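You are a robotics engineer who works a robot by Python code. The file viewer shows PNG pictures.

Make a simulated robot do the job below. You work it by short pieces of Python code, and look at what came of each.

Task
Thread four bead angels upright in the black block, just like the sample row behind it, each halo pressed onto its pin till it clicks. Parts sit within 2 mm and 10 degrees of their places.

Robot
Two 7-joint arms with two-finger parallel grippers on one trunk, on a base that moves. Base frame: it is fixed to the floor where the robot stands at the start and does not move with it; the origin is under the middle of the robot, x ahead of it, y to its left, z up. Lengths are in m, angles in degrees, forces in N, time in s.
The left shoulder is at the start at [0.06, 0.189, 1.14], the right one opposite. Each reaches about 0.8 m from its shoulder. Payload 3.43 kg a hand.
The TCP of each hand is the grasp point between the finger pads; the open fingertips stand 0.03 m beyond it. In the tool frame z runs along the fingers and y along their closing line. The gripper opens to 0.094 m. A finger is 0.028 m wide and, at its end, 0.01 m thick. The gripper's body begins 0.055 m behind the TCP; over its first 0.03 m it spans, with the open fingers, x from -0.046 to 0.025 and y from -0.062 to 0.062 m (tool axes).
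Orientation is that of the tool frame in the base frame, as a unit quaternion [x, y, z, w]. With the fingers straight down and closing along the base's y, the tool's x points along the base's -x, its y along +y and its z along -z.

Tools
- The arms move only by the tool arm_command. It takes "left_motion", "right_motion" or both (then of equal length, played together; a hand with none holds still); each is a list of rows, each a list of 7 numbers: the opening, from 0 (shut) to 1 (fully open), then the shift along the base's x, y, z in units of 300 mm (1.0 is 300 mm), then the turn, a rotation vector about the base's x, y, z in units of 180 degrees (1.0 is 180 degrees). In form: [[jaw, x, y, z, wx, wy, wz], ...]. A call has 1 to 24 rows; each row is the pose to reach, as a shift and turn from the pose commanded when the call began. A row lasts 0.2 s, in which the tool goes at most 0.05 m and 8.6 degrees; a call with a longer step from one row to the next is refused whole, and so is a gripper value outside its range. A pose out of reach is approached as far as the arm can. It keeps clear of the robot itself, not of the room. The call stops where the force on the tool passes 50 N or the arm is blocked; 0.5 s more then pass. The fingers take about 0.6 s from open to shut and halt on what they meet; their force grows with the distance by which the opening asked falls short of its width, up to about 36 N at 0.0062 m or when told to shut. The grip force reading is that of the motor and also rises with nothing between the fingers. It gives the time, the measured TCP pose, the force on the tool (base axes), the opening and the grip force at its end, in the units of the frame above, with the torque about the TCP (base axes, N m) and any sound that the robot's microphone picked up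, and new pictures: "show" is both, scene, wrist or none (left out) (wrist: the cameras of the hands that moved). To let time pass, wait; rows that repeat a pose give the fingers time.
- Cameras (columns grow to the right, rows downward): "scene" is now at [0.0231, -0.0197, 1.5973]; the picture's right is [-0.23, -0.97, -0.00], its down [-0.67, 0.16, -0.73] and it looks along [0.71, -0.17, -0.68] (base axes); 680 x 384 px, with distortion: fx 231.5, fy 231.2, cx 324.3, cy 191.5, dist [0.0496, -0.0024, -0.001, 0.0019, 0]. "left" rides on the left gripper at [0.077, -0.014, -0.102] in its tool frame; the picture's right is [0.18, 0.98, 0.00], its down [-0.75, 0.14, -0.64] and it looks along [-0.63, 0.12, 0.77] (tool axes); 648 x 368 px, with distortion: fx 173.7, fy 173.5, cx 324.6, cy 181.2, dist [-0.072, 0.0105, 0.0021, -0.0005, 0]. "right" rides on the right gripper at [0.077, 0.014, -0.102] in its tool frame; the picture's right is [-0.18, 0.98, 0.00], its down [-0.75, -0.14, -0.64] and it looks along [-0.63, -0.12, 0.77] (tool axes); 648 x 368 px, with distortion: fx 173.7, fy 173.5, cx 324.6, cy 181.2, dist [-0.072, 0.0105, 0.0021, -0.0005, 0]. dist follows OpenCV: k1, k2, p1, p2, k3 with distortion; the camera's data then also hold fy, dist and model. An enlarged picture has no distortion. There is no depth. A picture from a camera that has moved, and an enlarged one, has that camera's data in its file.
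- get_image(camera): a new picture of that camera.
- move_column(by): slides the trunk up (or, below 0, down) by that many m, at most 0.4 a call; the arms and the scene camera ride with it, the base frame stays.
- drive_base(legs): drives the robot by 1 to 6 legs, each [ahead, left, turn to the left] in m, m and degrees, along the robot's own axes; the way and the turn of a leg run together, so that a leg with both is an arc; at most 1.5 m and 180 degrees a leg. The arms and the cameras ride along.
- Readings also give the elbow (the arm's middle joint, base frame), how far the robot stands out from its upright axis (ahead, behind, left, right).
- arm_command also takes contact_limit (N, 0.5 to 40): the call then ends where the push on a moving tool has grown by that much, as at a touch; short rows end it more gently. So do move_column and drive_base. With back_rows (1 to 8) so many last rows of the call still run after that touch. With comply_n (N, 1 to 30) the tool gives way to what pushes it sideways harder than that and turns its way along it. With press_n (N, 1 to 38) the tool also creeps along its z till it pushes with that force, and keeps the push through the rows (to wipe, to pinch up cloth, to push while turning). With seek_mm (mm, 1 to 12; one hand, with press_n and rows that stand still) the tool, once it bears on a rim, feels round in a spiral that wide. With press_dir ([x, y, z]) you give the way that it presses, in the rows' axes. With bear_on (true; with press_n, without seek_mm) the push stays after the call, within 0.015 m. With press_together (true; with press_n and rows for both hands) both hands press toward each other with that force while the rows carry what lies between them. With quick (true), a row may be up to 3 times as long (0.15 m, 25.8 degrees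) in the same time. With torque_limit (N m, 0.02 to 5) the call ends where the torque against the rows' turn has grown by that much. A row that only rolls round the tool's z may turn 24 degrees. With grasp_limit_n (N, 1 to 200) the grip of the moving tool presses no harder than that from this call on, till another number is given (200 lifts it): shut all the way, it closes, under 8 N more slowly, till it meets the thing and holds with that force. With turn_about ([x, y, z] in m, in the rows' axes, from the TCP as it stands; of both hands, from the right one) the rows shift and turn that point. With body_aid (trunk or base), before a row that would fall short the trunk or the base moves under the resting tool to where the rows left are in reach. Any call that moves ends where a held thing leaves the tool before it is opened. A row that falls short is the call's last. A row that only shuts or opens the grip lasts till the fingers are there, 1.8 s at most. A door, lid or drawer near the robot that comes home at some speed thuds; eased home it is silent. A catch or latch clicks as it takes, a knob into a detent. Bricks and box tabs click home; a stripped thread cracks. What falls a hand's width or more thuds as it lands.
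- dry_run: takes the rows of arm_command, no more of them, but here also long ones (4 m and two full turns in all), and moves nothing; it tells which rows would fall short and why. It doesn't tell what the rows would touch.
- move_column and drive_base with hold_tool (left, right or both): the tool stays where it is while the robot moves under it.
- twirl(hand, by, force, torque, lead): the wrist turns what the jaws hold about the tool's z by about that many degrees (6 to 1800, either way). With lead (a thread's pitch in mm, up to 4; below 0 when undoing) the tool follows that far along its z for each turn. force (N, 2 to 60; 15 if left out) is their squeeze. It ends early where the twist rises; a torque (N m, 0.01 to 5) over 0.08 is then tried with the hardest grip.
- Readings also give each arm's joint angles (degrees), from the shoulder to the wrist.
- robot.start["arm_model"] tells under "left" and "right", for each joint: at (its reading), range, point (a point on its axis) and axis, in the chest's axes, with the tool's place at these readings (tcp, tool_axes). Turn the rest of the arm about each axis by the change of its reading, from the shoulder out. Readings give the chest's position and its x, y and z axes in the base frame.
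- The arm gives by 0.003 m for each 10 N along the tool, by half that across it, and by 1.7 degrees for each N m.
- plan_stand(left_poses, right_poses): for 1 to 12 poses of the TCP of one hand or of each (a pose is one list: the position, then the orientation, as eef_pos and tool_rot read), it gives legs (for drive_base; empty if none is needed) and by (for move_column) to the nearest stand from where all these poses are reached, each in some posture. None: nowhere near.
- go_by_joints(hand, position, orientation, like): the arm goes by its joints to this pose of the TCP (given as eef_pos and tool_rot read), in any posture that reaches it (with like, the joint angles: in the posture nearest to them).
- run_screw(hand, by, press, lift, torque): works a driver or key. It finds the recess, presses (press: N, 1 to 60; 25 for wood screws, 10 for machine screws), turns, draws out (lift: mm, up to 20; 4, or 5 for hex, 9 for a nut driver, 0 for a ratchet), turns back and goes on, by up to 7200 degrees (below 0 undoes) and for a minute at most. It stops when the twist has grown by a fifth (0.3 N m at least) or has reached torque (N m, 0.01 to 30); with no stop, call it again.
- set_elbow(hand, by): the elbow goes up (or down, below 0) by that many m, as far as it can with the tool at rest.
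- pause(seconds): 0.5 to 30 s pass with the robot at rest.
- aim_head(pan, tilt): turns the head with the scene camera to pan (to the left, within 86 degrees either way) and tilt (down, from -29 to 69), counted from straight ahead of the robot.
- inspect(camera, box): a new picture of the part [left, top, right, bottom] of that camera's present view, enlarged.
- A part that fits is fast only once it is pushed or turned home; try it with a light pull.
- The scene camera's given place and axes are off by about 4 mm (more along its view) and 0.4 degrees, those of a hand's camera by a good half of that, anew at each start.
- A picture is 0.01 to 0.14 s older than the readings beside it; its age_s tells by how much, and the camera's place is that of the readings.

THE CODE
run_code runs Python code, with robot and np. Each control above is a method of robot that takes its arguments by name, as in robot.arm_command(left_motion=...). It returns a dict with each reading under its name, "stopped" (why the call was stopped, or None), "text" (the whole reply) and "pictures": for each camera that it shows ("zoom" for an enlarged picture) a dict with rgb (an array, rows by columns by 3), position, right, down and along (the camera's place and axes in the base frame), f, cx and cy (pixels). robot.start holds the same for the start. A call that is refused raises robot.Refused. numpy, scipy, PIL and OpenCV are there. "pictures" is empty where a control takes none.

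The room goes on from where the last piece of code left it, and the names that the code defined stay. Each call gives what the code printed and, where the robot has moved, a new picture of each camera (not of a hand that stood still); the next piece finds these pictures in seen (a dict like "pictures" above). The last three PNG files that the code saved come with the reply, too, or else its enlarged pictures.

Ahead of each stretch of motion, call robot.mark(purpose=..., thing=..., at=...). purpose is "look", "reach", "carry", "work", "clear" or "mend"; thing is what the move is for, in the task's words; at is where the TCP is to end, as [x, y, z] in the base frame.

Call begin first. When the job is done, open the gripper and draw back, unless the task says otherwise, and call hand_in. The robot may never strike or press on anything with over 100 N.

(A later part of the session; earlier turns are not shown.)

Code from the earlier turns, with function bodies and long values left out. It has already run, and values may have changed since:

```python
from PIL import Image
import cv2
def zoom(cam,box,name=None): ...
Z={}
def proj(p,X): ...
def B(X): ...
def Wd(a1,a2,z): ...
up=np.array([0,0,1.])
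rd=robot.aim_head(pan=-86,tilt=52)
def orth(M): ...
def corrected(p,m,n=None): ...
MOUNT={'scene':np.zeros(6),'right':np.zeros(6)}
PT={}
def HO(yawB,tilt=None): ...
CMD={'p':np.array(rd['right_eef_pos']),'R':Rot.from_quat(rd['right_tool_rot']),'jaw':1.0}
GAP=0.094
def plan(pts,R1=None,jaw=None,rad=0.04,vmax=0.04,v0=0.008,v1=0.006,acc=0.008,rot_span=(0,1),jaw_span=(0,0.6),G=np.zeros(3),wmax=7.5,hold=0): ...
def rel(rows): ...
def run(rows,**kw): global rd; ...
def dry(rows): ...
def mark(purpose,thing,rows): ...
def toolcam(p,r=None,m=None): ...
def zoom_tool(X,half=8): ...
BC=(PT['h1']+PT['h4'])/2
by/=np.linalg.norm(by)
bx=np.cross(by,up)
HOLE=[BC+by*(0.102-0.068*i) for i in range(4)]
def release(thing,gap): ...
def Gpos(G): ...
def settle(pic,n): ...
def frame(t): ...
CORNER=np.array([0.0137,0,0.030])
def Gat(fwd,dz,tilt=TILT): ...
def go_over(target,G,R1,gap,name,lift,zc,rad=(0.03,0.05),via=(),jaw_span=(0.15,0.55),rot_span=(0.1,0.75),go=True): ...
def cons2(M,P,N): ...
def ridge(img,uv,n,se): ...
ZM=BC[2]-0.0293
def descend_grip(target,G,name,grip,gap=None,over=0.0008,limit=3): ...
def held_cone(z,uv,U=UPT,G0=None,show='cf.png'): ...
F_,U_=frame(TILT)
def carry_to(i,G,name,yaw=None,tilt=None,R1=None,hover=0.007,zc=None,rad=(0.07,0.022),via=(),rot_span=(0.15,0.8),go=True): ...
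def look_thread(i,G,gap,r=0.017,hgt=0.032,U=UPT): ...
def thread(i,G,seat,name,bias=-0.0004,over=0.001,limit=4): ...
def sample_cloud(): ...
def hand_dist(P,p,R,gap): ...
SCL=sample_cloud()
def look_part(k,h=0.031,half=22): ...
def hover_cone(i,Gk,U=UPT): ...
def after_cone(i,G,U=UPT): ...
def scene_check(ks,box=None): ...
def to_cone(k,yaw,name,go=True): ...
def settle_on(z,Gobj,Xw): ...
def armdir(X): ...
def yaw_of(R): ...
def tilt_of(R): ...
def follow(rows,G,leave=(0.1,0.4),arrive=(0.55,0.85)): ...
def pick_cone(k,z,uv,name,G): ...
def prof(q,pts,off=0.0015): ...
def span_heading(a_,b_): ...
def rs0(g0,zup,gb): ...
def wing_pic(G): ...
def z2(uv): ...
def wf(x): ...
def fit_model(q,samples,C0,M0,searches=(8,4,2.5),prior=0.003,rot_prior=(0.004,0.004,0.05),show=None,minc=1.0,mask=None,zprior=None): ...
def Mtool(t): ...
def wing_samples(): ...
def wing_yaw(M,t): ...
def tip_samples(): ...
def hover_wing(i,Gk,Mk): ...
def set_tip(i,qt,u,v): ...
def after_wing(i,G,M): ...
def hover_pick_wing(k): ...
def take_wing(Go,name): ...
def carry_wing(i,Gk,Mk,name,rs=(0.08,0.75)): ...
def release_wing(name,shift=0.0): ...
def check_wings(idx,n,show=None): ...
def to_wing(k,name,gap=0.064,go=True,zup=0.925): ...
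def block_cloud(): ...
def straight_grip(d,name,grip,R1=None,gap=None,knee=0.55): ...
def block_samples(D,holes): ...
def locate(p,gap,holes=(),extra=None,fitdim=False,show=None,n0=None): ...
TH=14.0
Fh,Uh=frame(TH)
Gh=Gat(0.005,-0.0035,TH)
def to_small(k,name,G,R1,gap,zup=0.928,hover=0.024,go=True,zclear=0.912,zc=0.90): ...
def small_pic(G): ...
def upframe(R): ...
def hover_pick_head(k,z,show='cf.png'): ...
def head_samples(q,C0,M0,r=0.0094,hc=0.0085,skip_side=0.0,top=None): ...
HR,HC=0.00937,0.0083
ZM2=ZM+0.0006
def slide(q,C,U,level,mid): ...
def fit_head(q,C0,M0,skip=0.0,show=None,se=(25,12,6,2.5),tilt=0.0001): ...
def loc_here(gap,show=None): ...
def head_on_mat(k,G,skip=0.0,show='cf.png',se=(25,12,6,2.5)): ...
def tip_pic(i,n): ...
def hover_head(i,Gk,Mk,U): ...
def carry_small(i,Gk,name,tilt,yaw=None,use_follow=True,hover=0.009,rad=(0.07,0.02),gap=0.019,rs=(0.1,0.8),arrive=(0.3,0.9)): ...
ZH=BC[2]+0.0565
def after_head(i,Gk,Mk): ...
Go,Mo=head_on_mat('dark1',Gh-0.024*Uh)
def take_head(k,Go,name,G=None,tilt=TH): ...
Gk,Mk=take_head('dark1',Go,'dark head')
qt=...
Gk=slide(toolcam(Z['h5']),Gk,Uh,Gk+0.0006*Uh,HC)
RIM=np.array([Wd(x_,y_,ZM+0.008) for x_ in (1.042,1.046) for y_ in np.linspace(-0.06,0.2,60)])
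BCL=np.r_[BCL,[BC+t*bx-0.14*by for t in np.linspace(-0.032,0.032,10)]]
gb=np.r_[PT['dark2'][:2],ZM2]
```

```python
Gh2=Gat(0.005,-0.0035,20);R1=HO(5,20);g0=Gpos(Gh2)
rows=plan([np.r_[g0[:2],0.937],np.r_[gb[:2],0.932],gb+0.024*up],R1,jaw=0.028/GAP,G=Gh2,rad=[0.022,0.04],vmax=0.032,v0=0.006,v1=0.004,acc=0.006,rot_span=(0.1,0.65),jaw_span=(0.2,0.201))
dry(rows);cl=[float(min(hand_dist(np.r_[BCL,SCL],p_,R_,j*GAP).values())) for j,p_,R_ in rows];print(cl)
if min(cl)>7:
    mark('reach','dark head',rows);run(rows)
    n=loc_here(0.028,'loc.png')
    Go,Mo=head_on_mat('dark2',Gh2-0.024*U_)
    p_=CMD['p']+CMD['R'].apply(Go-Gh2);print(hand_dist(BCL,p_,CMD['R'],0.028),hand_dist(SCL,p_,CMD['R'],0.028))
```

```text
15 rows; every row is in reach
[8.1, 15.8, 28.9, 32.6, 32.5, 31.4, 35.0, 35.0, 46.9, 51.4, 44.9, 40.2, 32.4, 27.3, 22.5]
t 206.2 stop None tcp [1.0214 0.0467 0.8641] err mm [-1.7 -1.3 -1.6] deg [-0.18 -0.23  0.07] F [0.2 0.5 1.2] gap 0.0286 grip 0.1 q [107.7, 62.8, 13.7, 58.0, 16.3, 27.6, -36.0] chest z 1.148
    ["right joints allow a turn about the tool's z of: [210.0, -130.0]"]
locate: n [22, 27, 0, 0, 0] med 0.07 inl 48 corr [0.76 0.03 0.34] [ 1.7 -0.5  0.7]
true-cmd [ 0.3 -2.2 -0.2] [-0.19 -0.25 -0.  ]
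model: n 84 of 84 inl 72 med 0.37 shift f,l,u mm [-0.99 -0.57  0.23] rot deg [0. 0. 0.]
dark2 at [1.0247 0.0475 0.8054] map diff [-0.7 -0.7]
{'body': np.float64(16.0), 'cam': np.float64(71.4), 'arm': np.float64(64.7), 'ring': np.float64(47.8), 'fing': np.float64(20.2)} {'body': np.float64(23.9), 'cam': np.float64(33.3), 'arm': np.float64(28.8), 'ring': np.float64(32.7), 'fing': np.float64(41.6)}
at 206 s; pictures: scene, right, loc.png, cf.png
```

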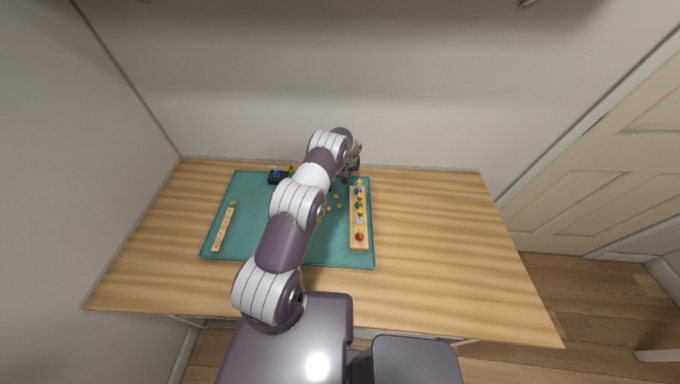

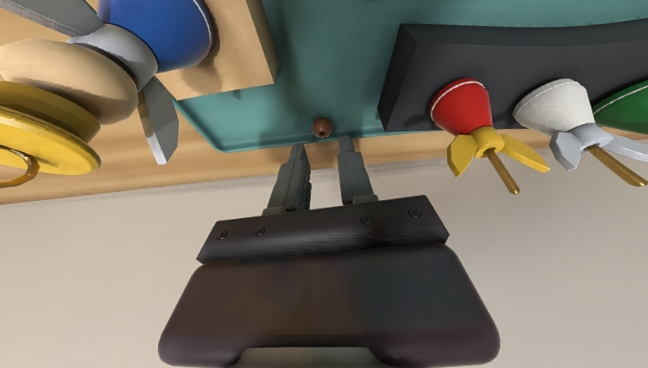

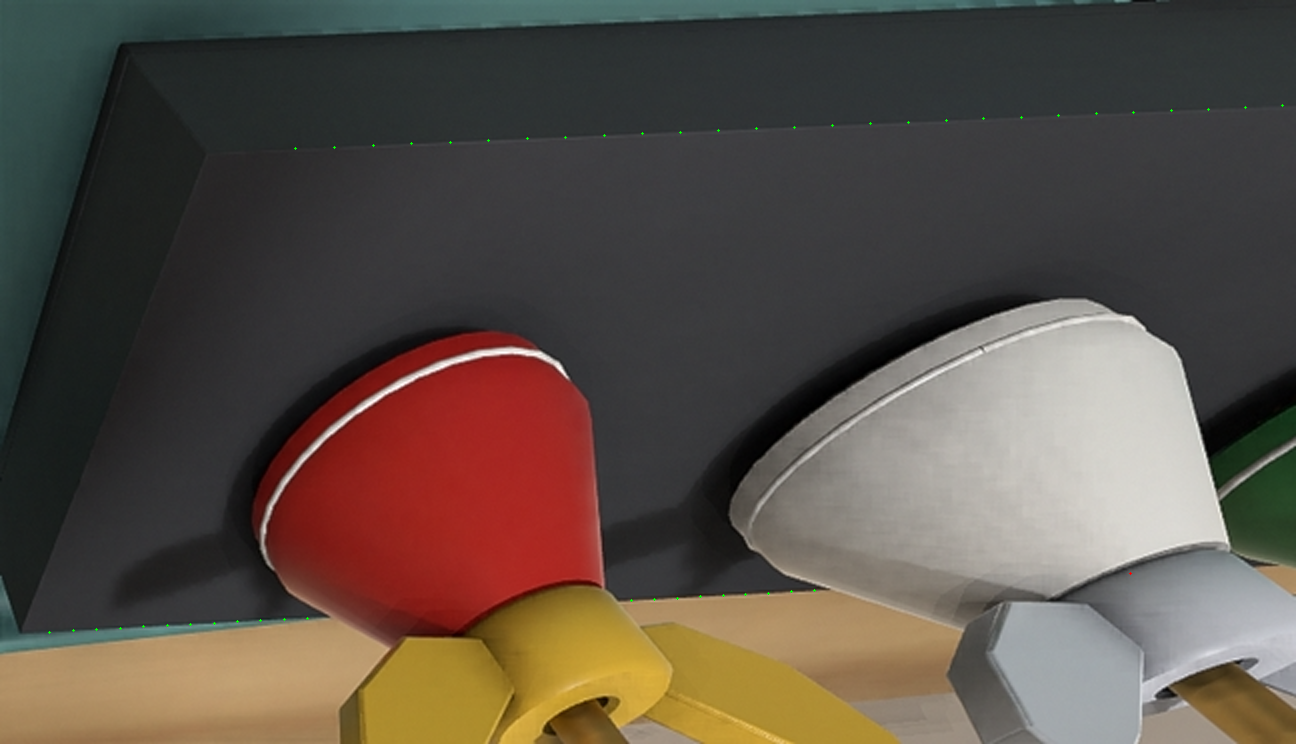

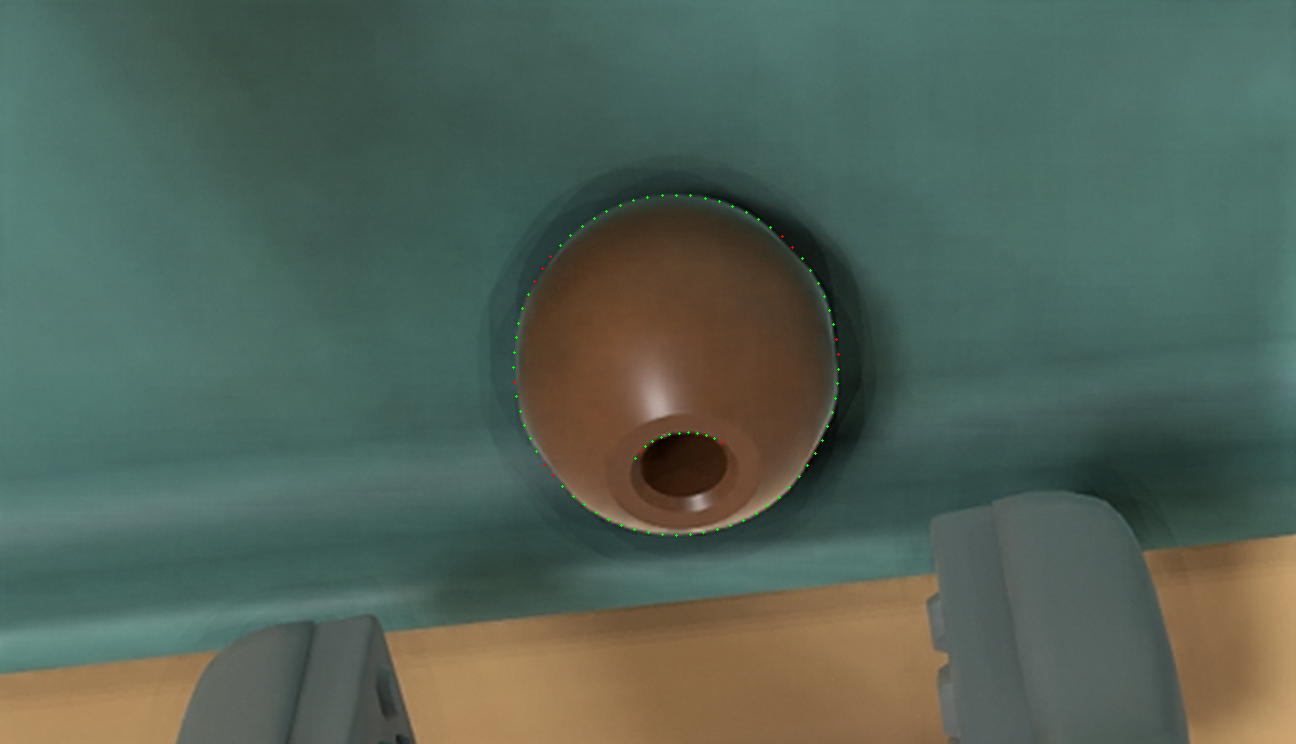

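```python
Gk,Mk=take_head('dark2',Go,'dark head',G=Gat(0.0048,-0.003,20),tilt=20)
if 0.016<rd['right_finger_gap']<0.0195 and carry_small(2,Gk,'dark head',20,use_follow=False,rad=(0.04,0.02),rs=(0.3,0.85)): Gk2,qt=hover_head(2,Gk,Mk,U_)
```

```text
offset [ -0.9396   1.6276 -24.2697]
t 208.4 stop None tcp [1.0201 0.0486 0.8415] err mm [-2.2  1.1  0.3] deg [-0.04  0.25  0.09] F [-0.7 -0.4 -0.3] gap 0.0172 grip 7.7 q [107.5, 66.1, 13.9, 55.9, 16.8, 26.4, -36.5] chest z 1.148
    ["right joints allow a turn about the tool's z of: [210.0, -130.0]"]
locate: n [18, 23, 0, 0, 0] med 0.04 inl 41 corr [ 0.77  0.04 -0.61] [-0.3  0.3  0.3]
true-cmd [ 0.   0.5 -0.4] [0.06 0.35 0.04]
model: n 55 of 62 inl 45 med 0.39 shift f,l,u mm [-1.26  0.65  0.06] rot deg [ 0. -0.  0.]
dark2 at [1.0234 0.0481 0.8054] map diff [-1.2  0.5]
fwd 0.003758466134954653 dz -0.00263159719638343 y 0.00011339087562491984
14 every row is in reach
clear [16.6, 20.5, 33.8, 44.1, 50.0, 58.9, 53.7, 39.5, 37.0, 37.6, 34.9, 28.0, 19.7, 15.4]
t 211.7 stop None tcp [0.9909 0.2096 0.9542] err mm [-1.3  2.2  1.1] deg [-0.18 -0.15  0.43] F [ 0.5 -1.3  0.1] gap 0.0172 grip 7.6 q [88.2, 41.9, 15.2, 80.6, -5.7, 22.3, 10.5] chest z 1.1491
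    ["right joints allow a turn about the tool's z of: [160.0, -180.0]"]
locate: n [20, 70, 21, 22, 0] med 0.05 inl 132 corr [ 1.03  0.79 -0.88] [0.6 0.3 1.2]
true-cmd [-0.   2.8  1.3] [-0.2  -0.19  0.37]
model: n 61 of 62 inl 46 med 0.43 shift f,l,u mm [ 1.4  -0.42 -1.07] rot deg [-1.21 -1.34  0.  ]
moved in grip [ 0.01 -0.08 -0.  ]
hole axis at tip level projects to 307.33662487569757 184.04902075212613
at 212 s; pictures: scene, right, cf0.png, cf.png, tip.png
```

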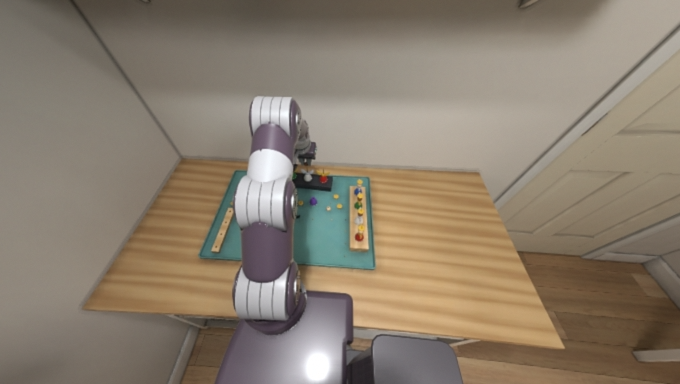

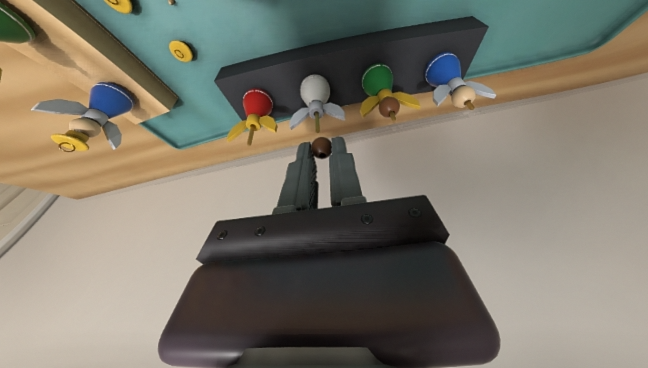

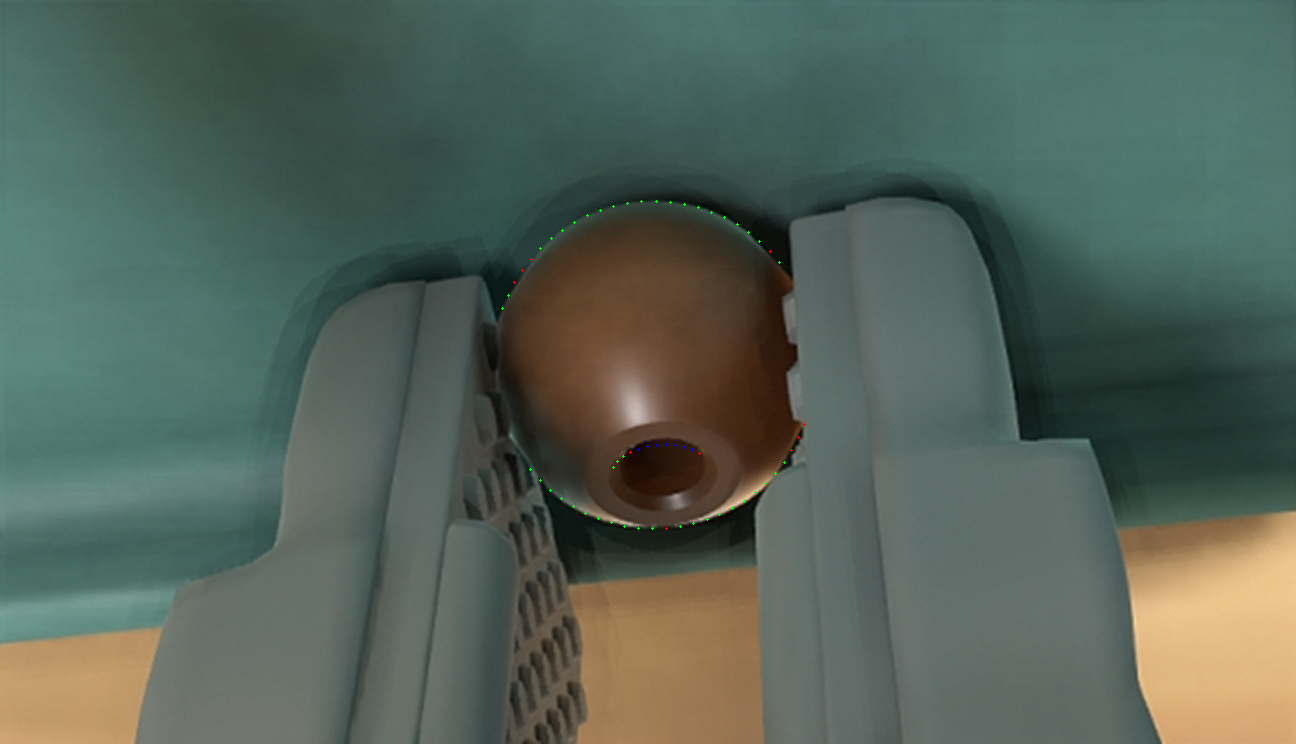

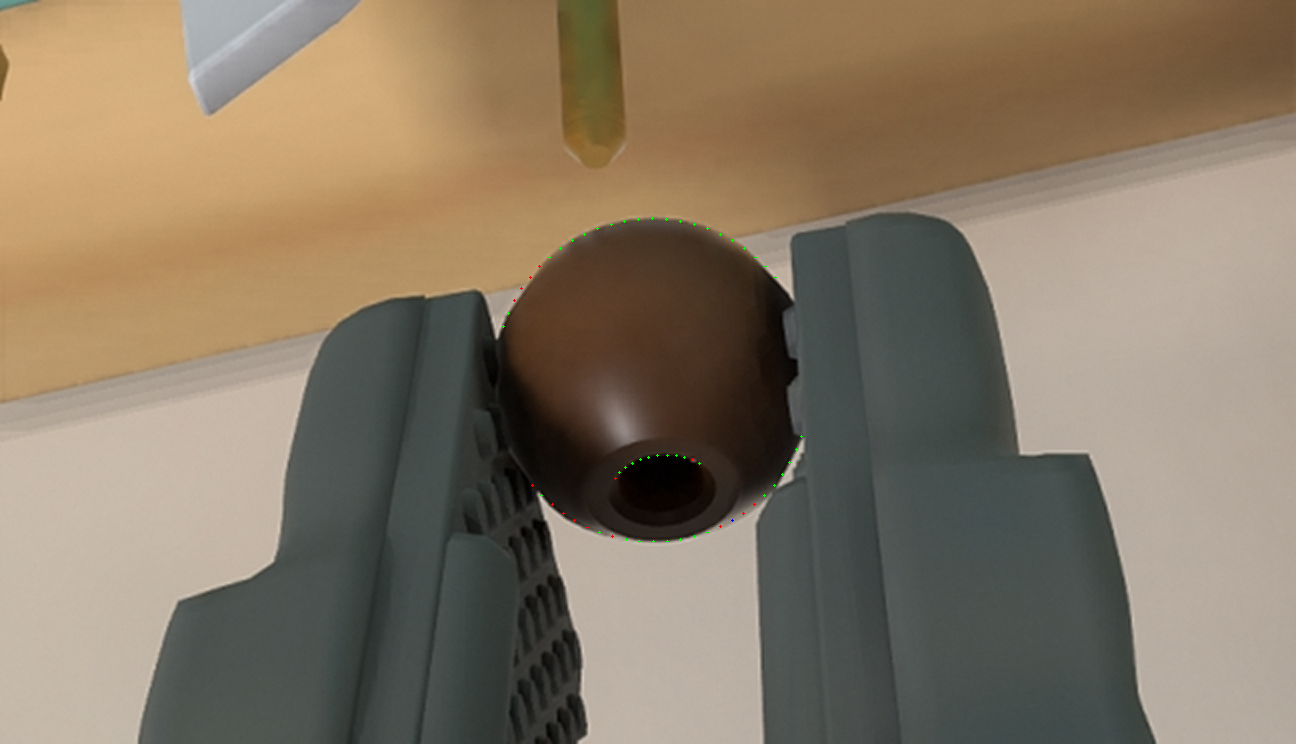

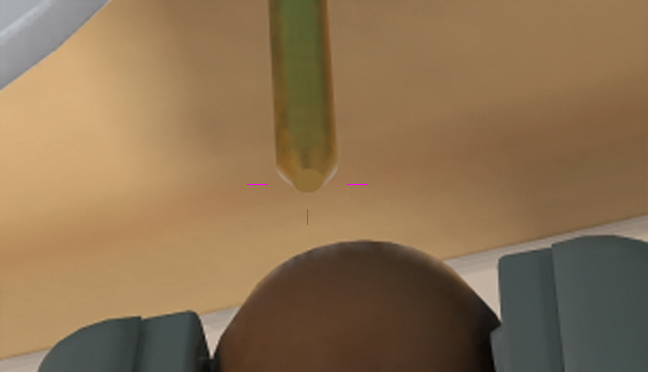

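```python
set_tip(2,qt,307.5,180)
Gk=slide(toolcam(Z['h5']),Gk,U_,Gk-0.0002*U_,HC)
thread(2,Gk,ZH+0.0015,'dark head',bias=-0.0005,over=0.0,limit=3)
e=after_head(2,Gk,Mk)
```

```text
tip rel hole [-0.3311  0.1045 74.5   ]
8 rows [ -1.1215  -2.5809 -26.6525]
t 213.6 stop None tcp [0.9891 0.2073 0.9273] err mm [-1.9 -0.4 -0.5] deg [ 0.04  0.04 -0.05] F [ 0.4 -0.5  0. ] gap 0.0172 grip 7.5 q [88.5, 44.6, 16.5, 79.7, -6.2, 19.2, 10.8] chest z 1.1491
    ["right joints allow a turn about the tool's z of: [160.0, -180.0]"]
locate: n [44, 70, 18, 24, 0] med 0.04 inl 151 corr [ 0.77  0.82 -0.99] [ 1.7 -0.1  2.7]
true-cmd [ 0.6 -0.7  0.1] [0.12 0.01 0.01]
head - hole [-0.2338 -0.527  58.083 ]
at 214 s; pictures: scene, right, 544_zoom.png, 546_zoom.png
```

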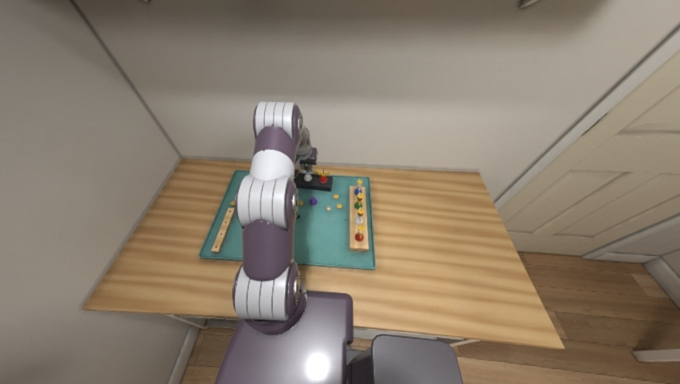

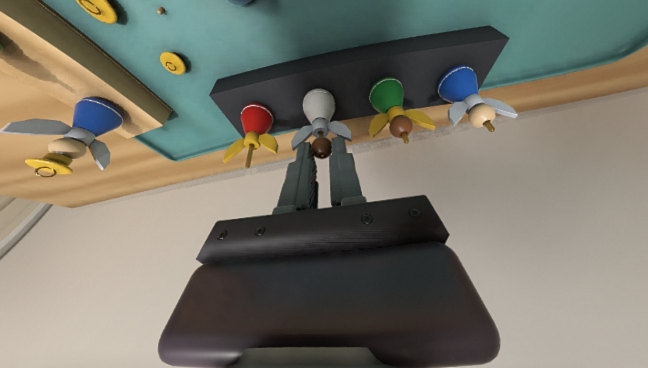

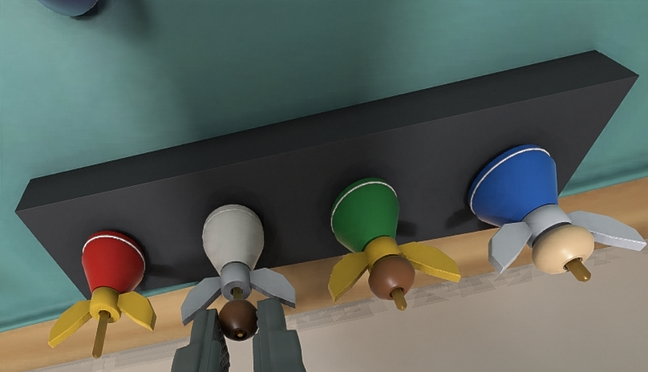

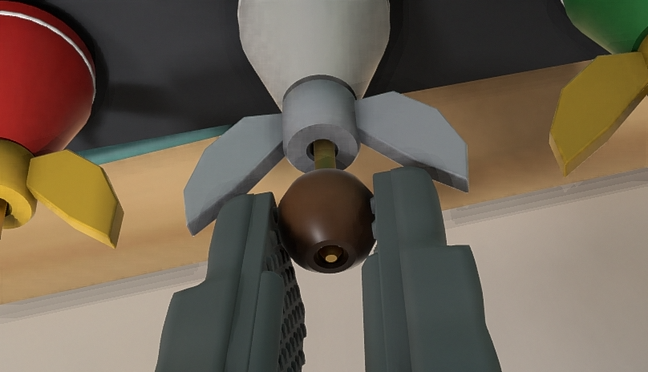

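```python
release('dark head',0.0235)
print(B(PT['light2']),armdir(PT['light2']))
rows=to_small('light2','light head',Gh,HO(armdir(PT['light2']),TH),0.029,zup=0.935,go=False)
```

```text
t 214.2 stop None tcp [0.9891 0.2076 0.9275] err mm [-2.5  0.6 -0.4] deg [-0.11  0.03  0.05] F [0.7 0.9 0.2] gap 0.0236 grip 0.1 q [88.4, 44.6, 16.5, 79.6, -6.2, 19.3, 10.9] chest z 1.1491
    ["right joints allow a turn about the tool's z of: [160.0, -180.0]"]
[0.8586 0.1091 0.821 ] -12.54804503727217
12 every row is in reach
clear [8.1, 15.0, 28.2, 30.9, 37.9, 57.1, 76.3, 78.8, 72.5, 61.4, 55.7, 53.5, 51.3]
at 214 s; pictures: scene, right
```

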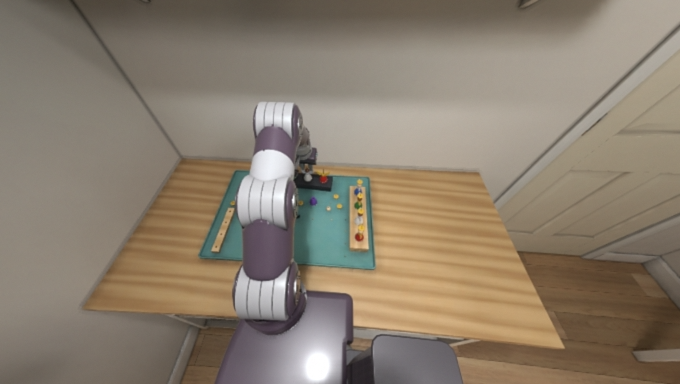

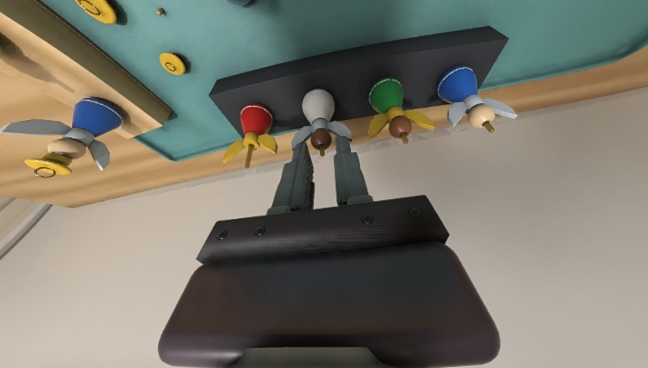

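```python
mark('reach','light head',rows); run(rows)
try: n=loc_here(0.029)
except Exception as ex:
    print('no block fix',ex);z=robot.get_image(camera='right')['pictures']['right'];settle(z,None)
Go,Mo=head_on_mat('light2',Gh-0.024*Uh)
print(Go,Gh)
```

```text
t 217.0 stop None tcp [0.8588 0.1083 0.8651] err mm [-0.9 -0.6 -0.1] deg [-0.09 -0.   -0.02] F [ 0.1 -0.2  0.9] gap 0.0291 grip 0.1 q [102.8, 36.2, 28.7, 98.1, 0.3, 2.9, -0.4] chest z 1.1491
    ["right joints allow a turn about the tool's z of: [330.0, -330.0]"]
locate: n [8, 54, 17, 0, 0] med 0.05 inl 79 corr [ 0.56  0.1  -0.33] [-0.6  1.4  0.1]
true-cmd [-1.2 -1.   0.5] [-0.07  0.1  -0.15]
model: n 84 of 84 inl 73 med 0.39 shift f,l,u mm [-1.27 -0.91  0.92] rot deg [0. 0. 0.]
light2 at [0.8578 0.1083 0.8054] map diff [-0.8 -0.9]
[0.0152 0.0004 0.0584] [0.0097 0.     0.0346]
at 217 s; pictures: scene, right, cf.png
```

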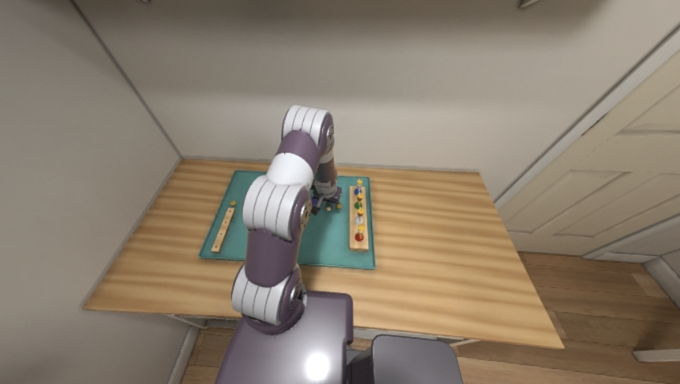

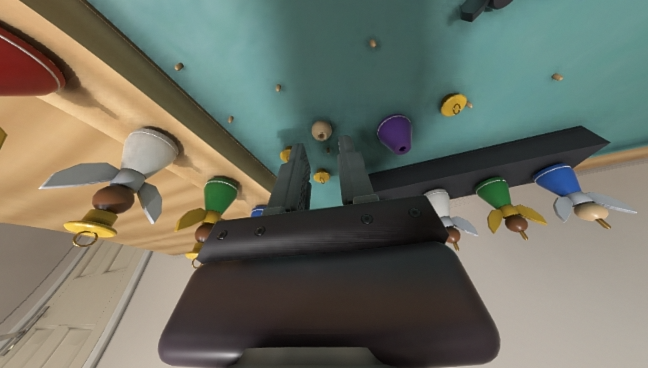

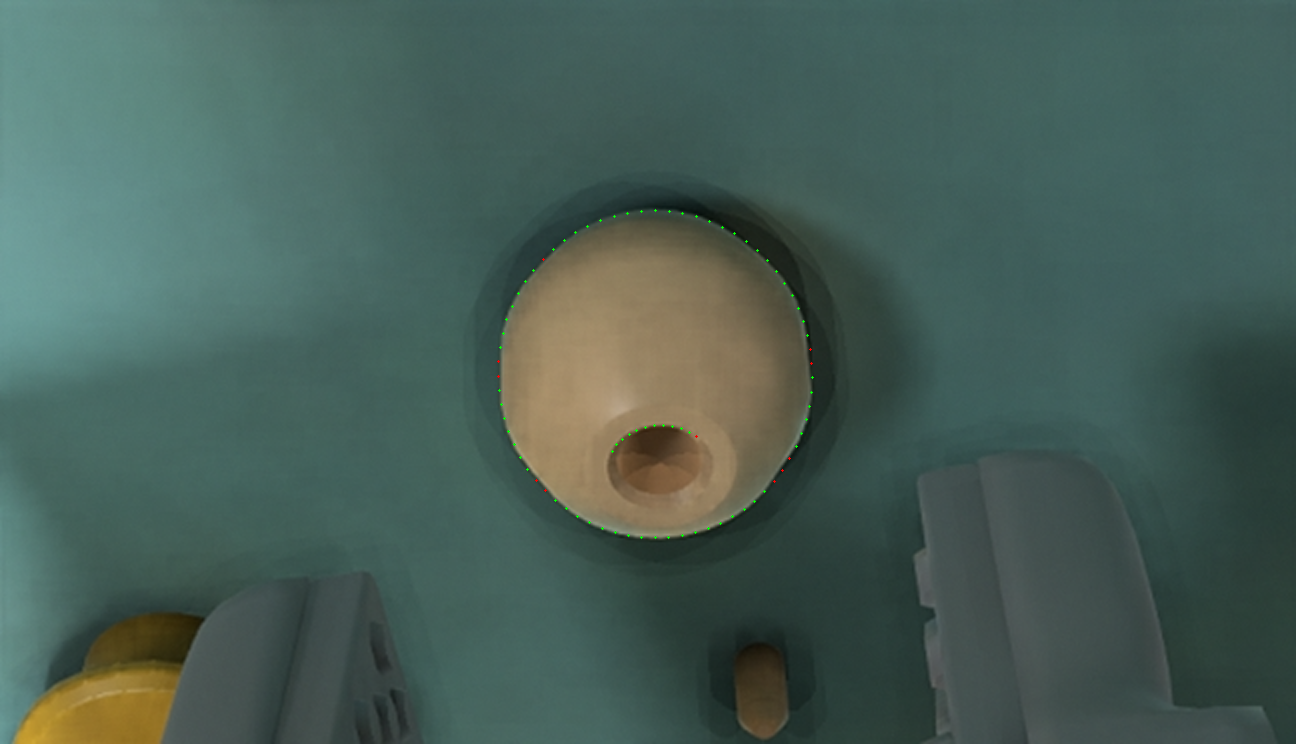

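```python
HP={}
HP['a_s']=zoom('right',[50,190,130,260]); HP['a_2']=zoom('right',[430,85,480,125]); HP['a_3']=zoom('right',[300,160,345,195]); HP['a_n']=n
for k in ('a_s','a_2','a_3'): Image.fromarray(HP[k]['rgb']).save(k+'.png')
```

```text
at 217 s; pictures: a_s.png, a_2.png, a_3.png
```

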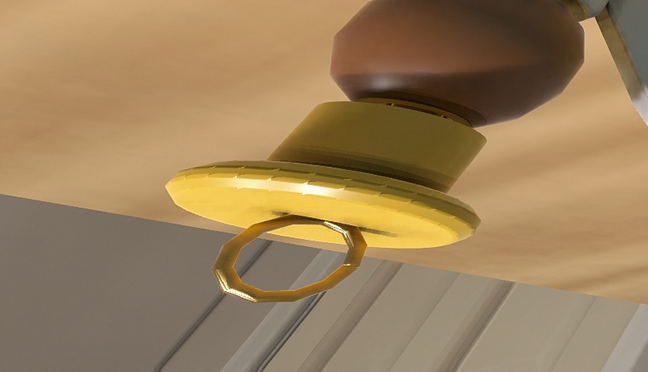

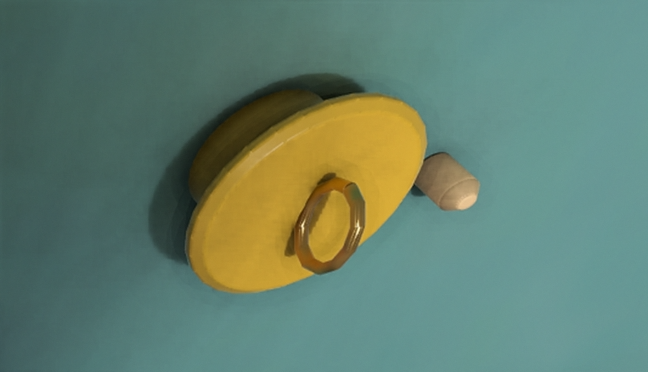

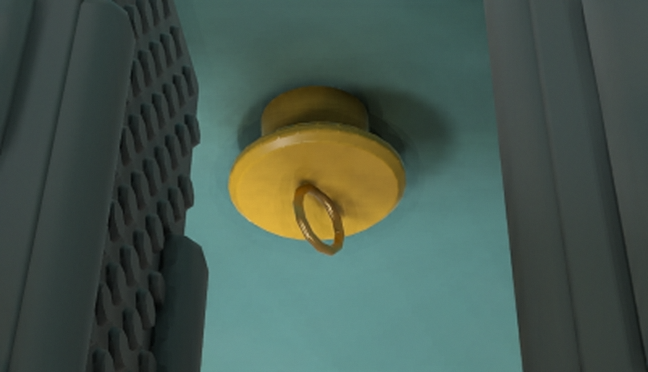

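```python
print(B(PT['halo4']),B(PT['light2']), HR,HC)
p=CMD['p']+CMD['R'].apply(Go-Gh);R=CMD['R']
t=np.linspace(0,2*np.pi,60);cl=PT['halo4']+0.0107*np.c_[np.cos(t),np.sin(t),0*t]
for g in (0.029,0.0255): print(g,hand_dist(cl,p,R,g))
z4=zoom('right',[268,135,310,175]);HP['a_4']=z4
q=corrected(z4,MOUNT['right'],n);im=z4['rgb'].copy()
for u,v in proj(q,cl): cv2.circle(im,(int(u),int(v)),1,(255,0,255),-1)
Image.fromarray(im).save('a_4.png')
```

```text
[0.8743 0.0652 0.8146] [0.8578 0.1083 0.821 ] 0.00937 0.0083
0.029 {'body': np.float64(84.3), 'cam': np.float64(141.8), 'arm': np.float64(142.1), 'ring': np.float64(129.3), 'fing': np.float64(2.8)}
0.0255 {'body': np.float64(84.3), 'cam': np.float64(141.8), 'arm': np.float64(142.1), 'ring': np.float64(129.3), 'fing': np.float64(4.4)}
at 217 s; pictures: a_4.png
```

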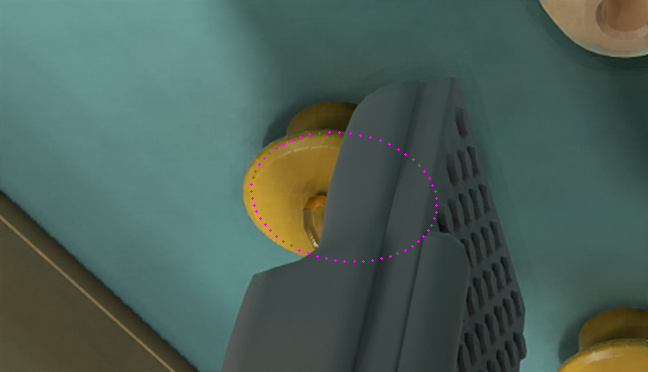

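```python
F,U=frame(TH)
straight_grip(CMD['R'].apply(Go-Gh),'light head',10,gap=0.0255)
try: loc_here(0.018)
except Exception as ex:
    print('no block fix',ex);z=robot.get_image(camera='right')['pictures']['right'];settle(z,None)
Gk,Mk=head_on_mat('light2',Gh,skip=0.12,show='cf0.png');print('fwd',(Gk-CORNER)@F,'dz',(Gk-CORNER)@U,'y',Gk[1])
```

```text
offset [  0.4752   0.228  -24.4296]
t 219.1 stop None tcp [0.8573 0.1079 0.8407] err mm [-1.6 -0.2 -0.6] deg [-0.04  0.13  0.12] F [0.3 0.1 0. ] gap 0.0167 grip 10.2 q [102.7, 40.1, 29.8, 95.4, -0.8, 0.8, 0.7] chest z 1.1491
    ["right joints allow a turn about the tool's z of: [330.0, -330.0]"]
locate: n [9, 30, 6, 0, 0] med 0.04 inl 45 corr [0.6  0.03 0.8 ] [ 0.5 -0.  -0.4]
true-cmd [ 0.7  0.7 -0.9] [0.06 0.2  0.  ]
model: n 60 of 62 inl 51 med 0.43 shift f,l,u mm [0.29 0.95 0.36] rot deg [-0.  0. -0.]
light2 at [0.8586 0.109  0.8054] map diff [0.8 0.7]
fwd 0.005190655497308903 dz -0.0025955262379063876 y -7.369581900863149e-06
at 219 s; pictures: scene, right, cf0.png
```

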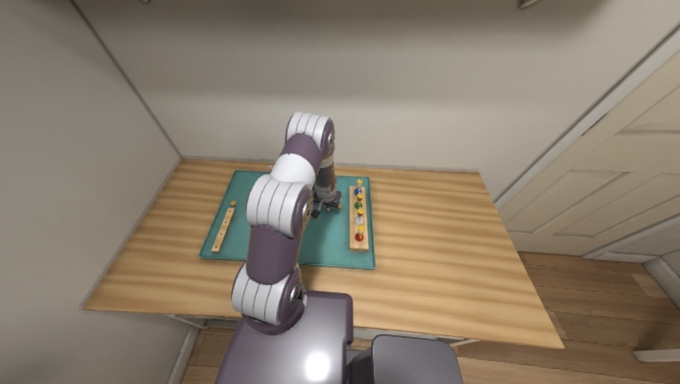

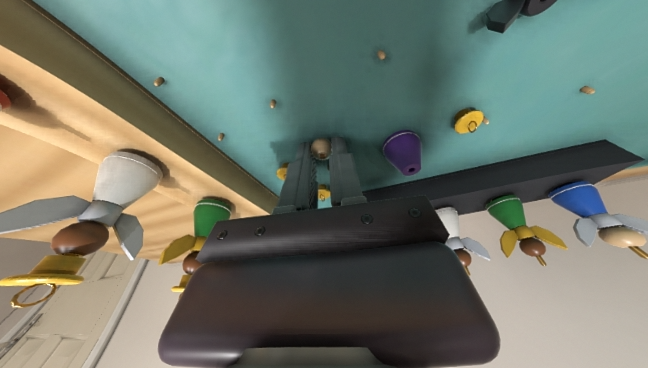

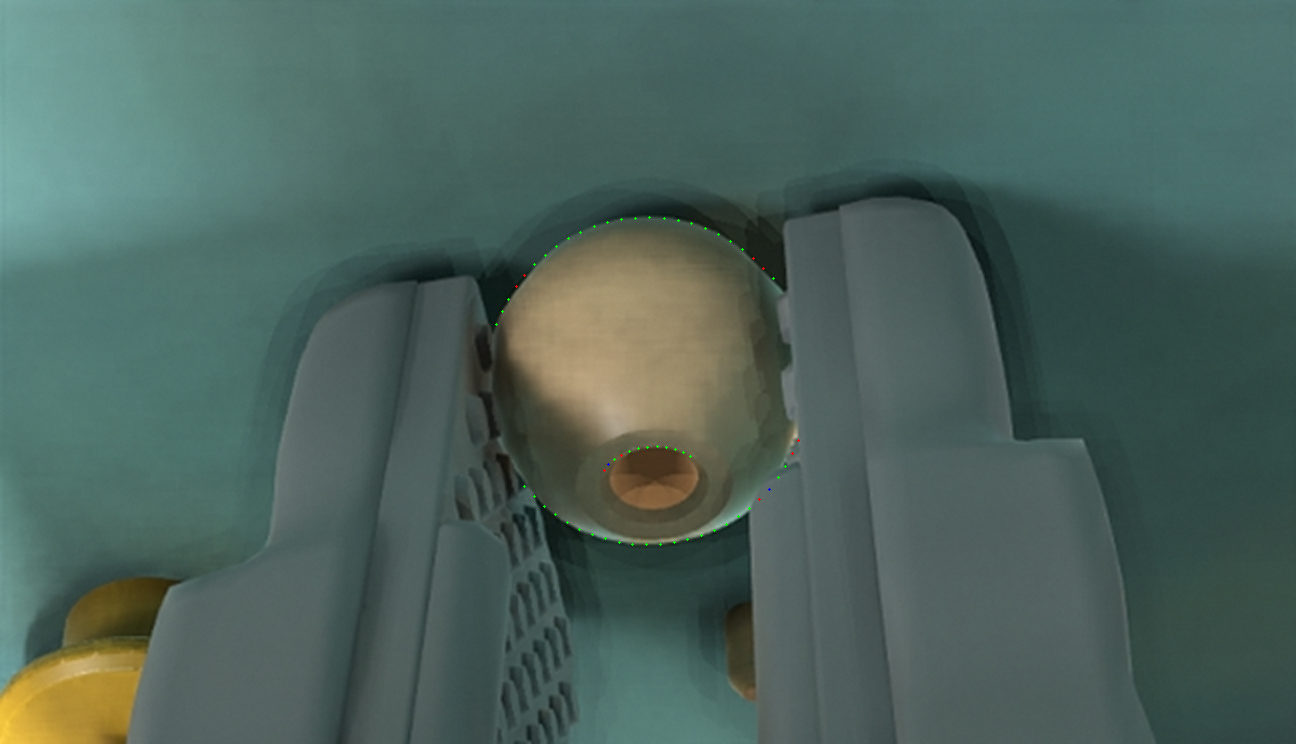

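```python
HP['b_s']=zoom('right',[0,240,100,320]);HP['b_2']=zoom('right',[445,100,495,140])
if carry_small(3,Gk,'light head',TH):
    Gk2,qt=hover_head(3,Gk,Mk,Uh)
```

```text
max step 2.3 0.034
12 every row is in reach
clear [51.2, 53.1, 61.5, 76.2, 81.5, 83.6, 61.5, 45.9, 40.3, 31.0, 20.6, 15.7]
t 221.8 stop None tcp [0.9877 0.1409 0.9525] err mm [-1.4  1.4 -0.1] deg [-0.2  -0.22 -0.3 ] F [ 0.5  0.5 -0.7] gap 0.0166 grip 9.4 q [96.3, 45.2, 13.7, 74.8, 0.6, 31.9, -2.4] chest z 1.1491
    ["right joints allow a turn about the tool's z of: [170.0, -170.0]"]
locate: n [13, 70, 14, 23, 0] med 0.05 inl 120 corr [0.63 0.75 0.09] [ 0.8 -1.4  1. ]
true-cmd [1.4 2.3 0.7] [-0.12 -0.3  -0.2 ]
model: n 61 of 62 inl 45 med 0.52 shift f,l,u mm [ 1.04 -0.55 -1.72] rot deg [-1.38  2.37 -0.  ]
moved in grip [ 0.21 -0.1  -0.05]
hole axis at tip level projects to 301.7850409703272 179.28895273354465
at 222 s; pictures: scene, right, cf.png, tip.png
```

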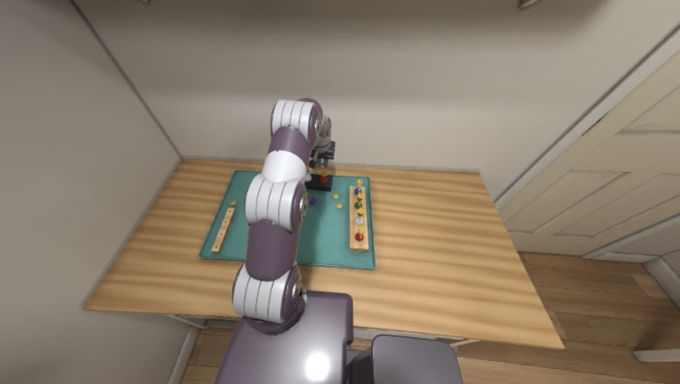

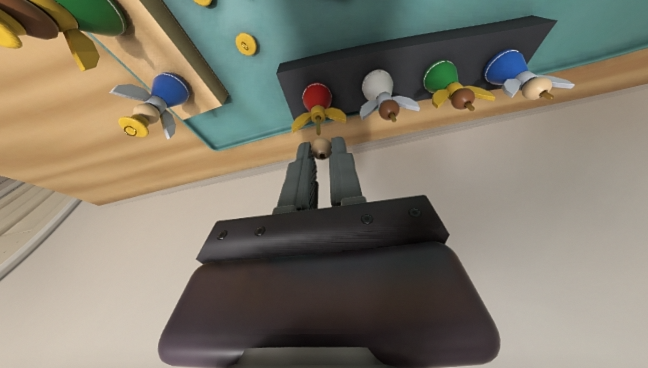

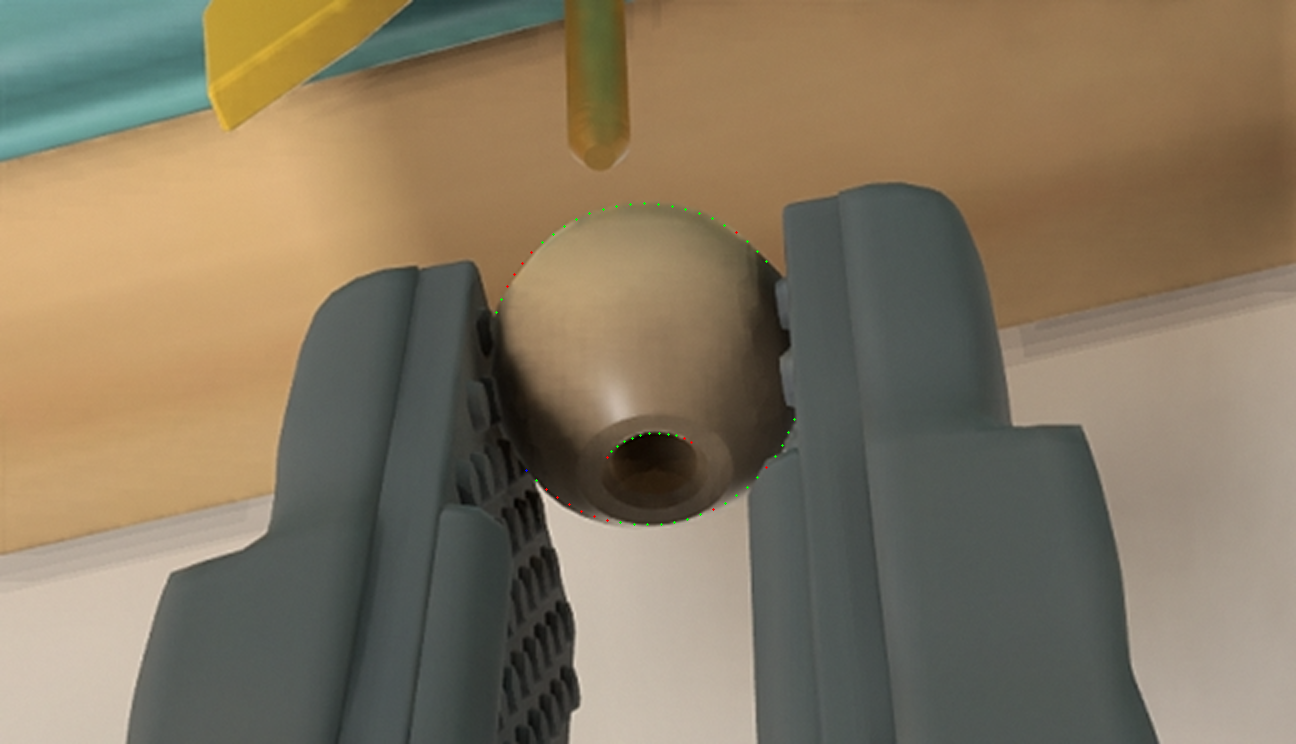

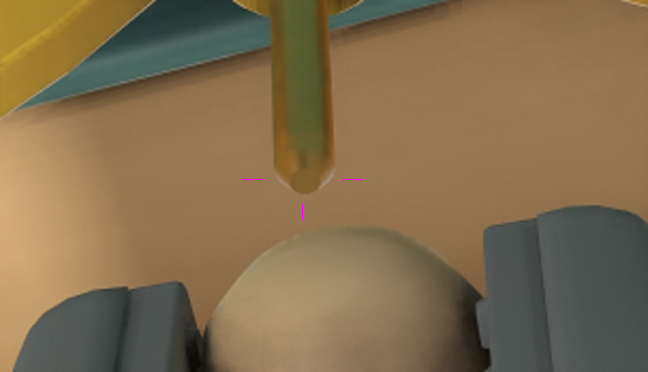

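```python
set_tip(3,qt,305.5,181)
thread(3,Gk,ZH,'light head',bias=-0.0005,over=0,limit=3)
after_head(3,Gk,Mk)
```

```text
tip rel hole [ 0.1997  0.1896 74.5   ]
9 rows [ -1.9095  -2.0161 -27.7221]
t 223.4 stop stopped in row 5 (right hand): the force on the tool changed by as much as was asked; the commanded pose now lies on the row's line, as far along as the tool got tcp [0.9868 0.1388 0.9431] err mm [0. 0. 0.] deg [-0.15 -0.16 -0.11] F [-0.2 -0.4  0.3] gap 0.0166 grip 9.7 q [96.8, 45.6, 14.3, 75.0, 0.9, 30.6, -3.1] chest z 1.149
    ["right joints allow a turn about the tool's z of: [170.0, -160.0]", "stopped in row 5 (right hand): the force on the tool changed by as much as was asked; the commanded pose now lies on the row's line, as far along as the tool got"]
locate: n [14, 70, 13, 24, 0] med 0.05 inl 120 corr [ 1.46  0.77 -1.4 ] [-0.7 -1.4  1.6]
true-cmd [ 1.5 -0.3  0.4] [-0.14 -0.09 -0.08]
head - hole [-0.5843 -1.1673 74.4498]
at 223 s; pictures: scene, right, 580_zoom.png, 582_zoom.png
```

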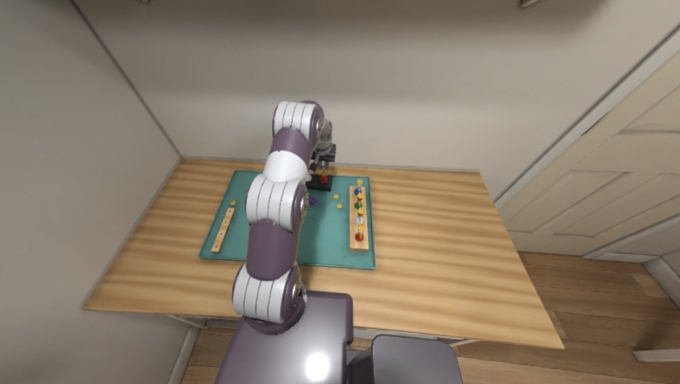

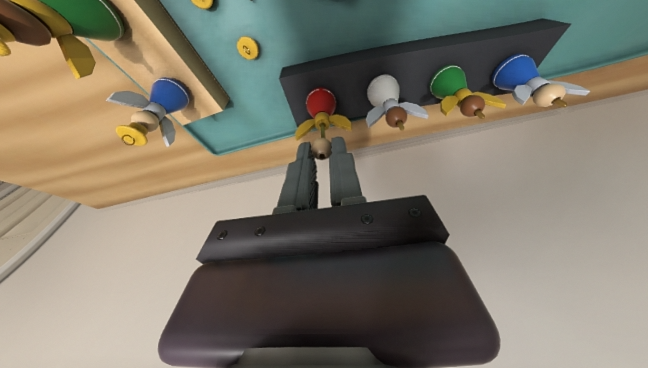

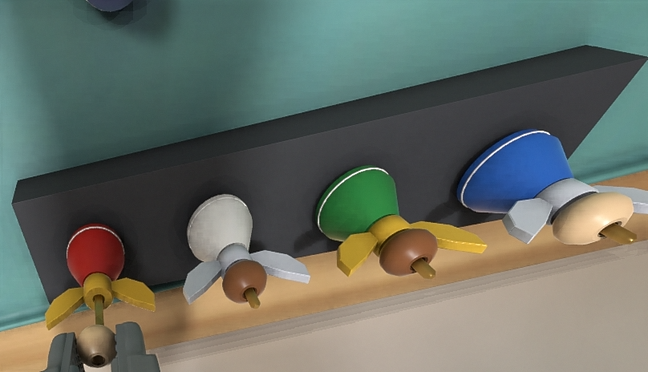

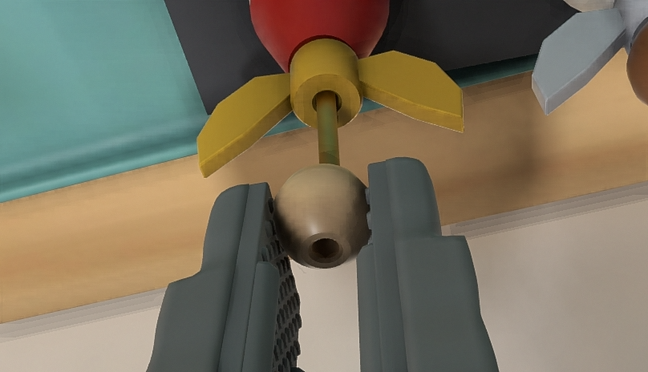

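```python
z=small_pic(Gk)
G3,M3=fit_head(toolcam(z),Gk,Mk,0.12,'cf.png',se=(8,4,2.5),tilt=0.08);print('moved in grip',np.round((G3-Gk)*1000,2), 'axis in bench',B(CMD['R'].apply(M3[:,2])))
n=look_thread(3,Gk,0.018)
print('head-hole',B(Gpos(G3)-HOLE[3])*1000)
z=zoom_tool([Gk+0.004*Uh,Gk-0.03*Uh],10);q=corrected(z,MOUNT['right'],n);im=z['rgb'].copy()
for h in np.arange(0.046,0.0746,0.002):
    u,v=proj(q,np.r_[HOLE[3][:2],BC[2]+h]);cv2.circle(im,(int(round(u)),int(round(v))),1,(255,0,255),-1)
u,v=proj(toolcam(z),G3);cv2.circle(im,(int(round(u)),int(round(v))),2,(0,255,255),-1)
Image.fromarray(im).save('tip.png')
```

```text
model: n 59 of 62 inl 43 med 0.53 shift f,l,u mm [ 0.95 -0.42 -1.5 ] rot deg [-0.7   2.14 -0.  ]
moved in grip [ 0.12 -0.1  -0.03] axis in bench [0.0261 0.013  0.9996]
locate: n [14, 70, 13, 24, 0] med 0.05 inl 120 corr [ 1.46  0.77 -1.4 ] [-0.7 -1.4  1.6]
true-cmd [-0.  0. -0.] [-0. -0. -0.]
head-hole [-0.723  -1.2543 74.4479]
at 223 s; pictures: cf.png, tip.png
```

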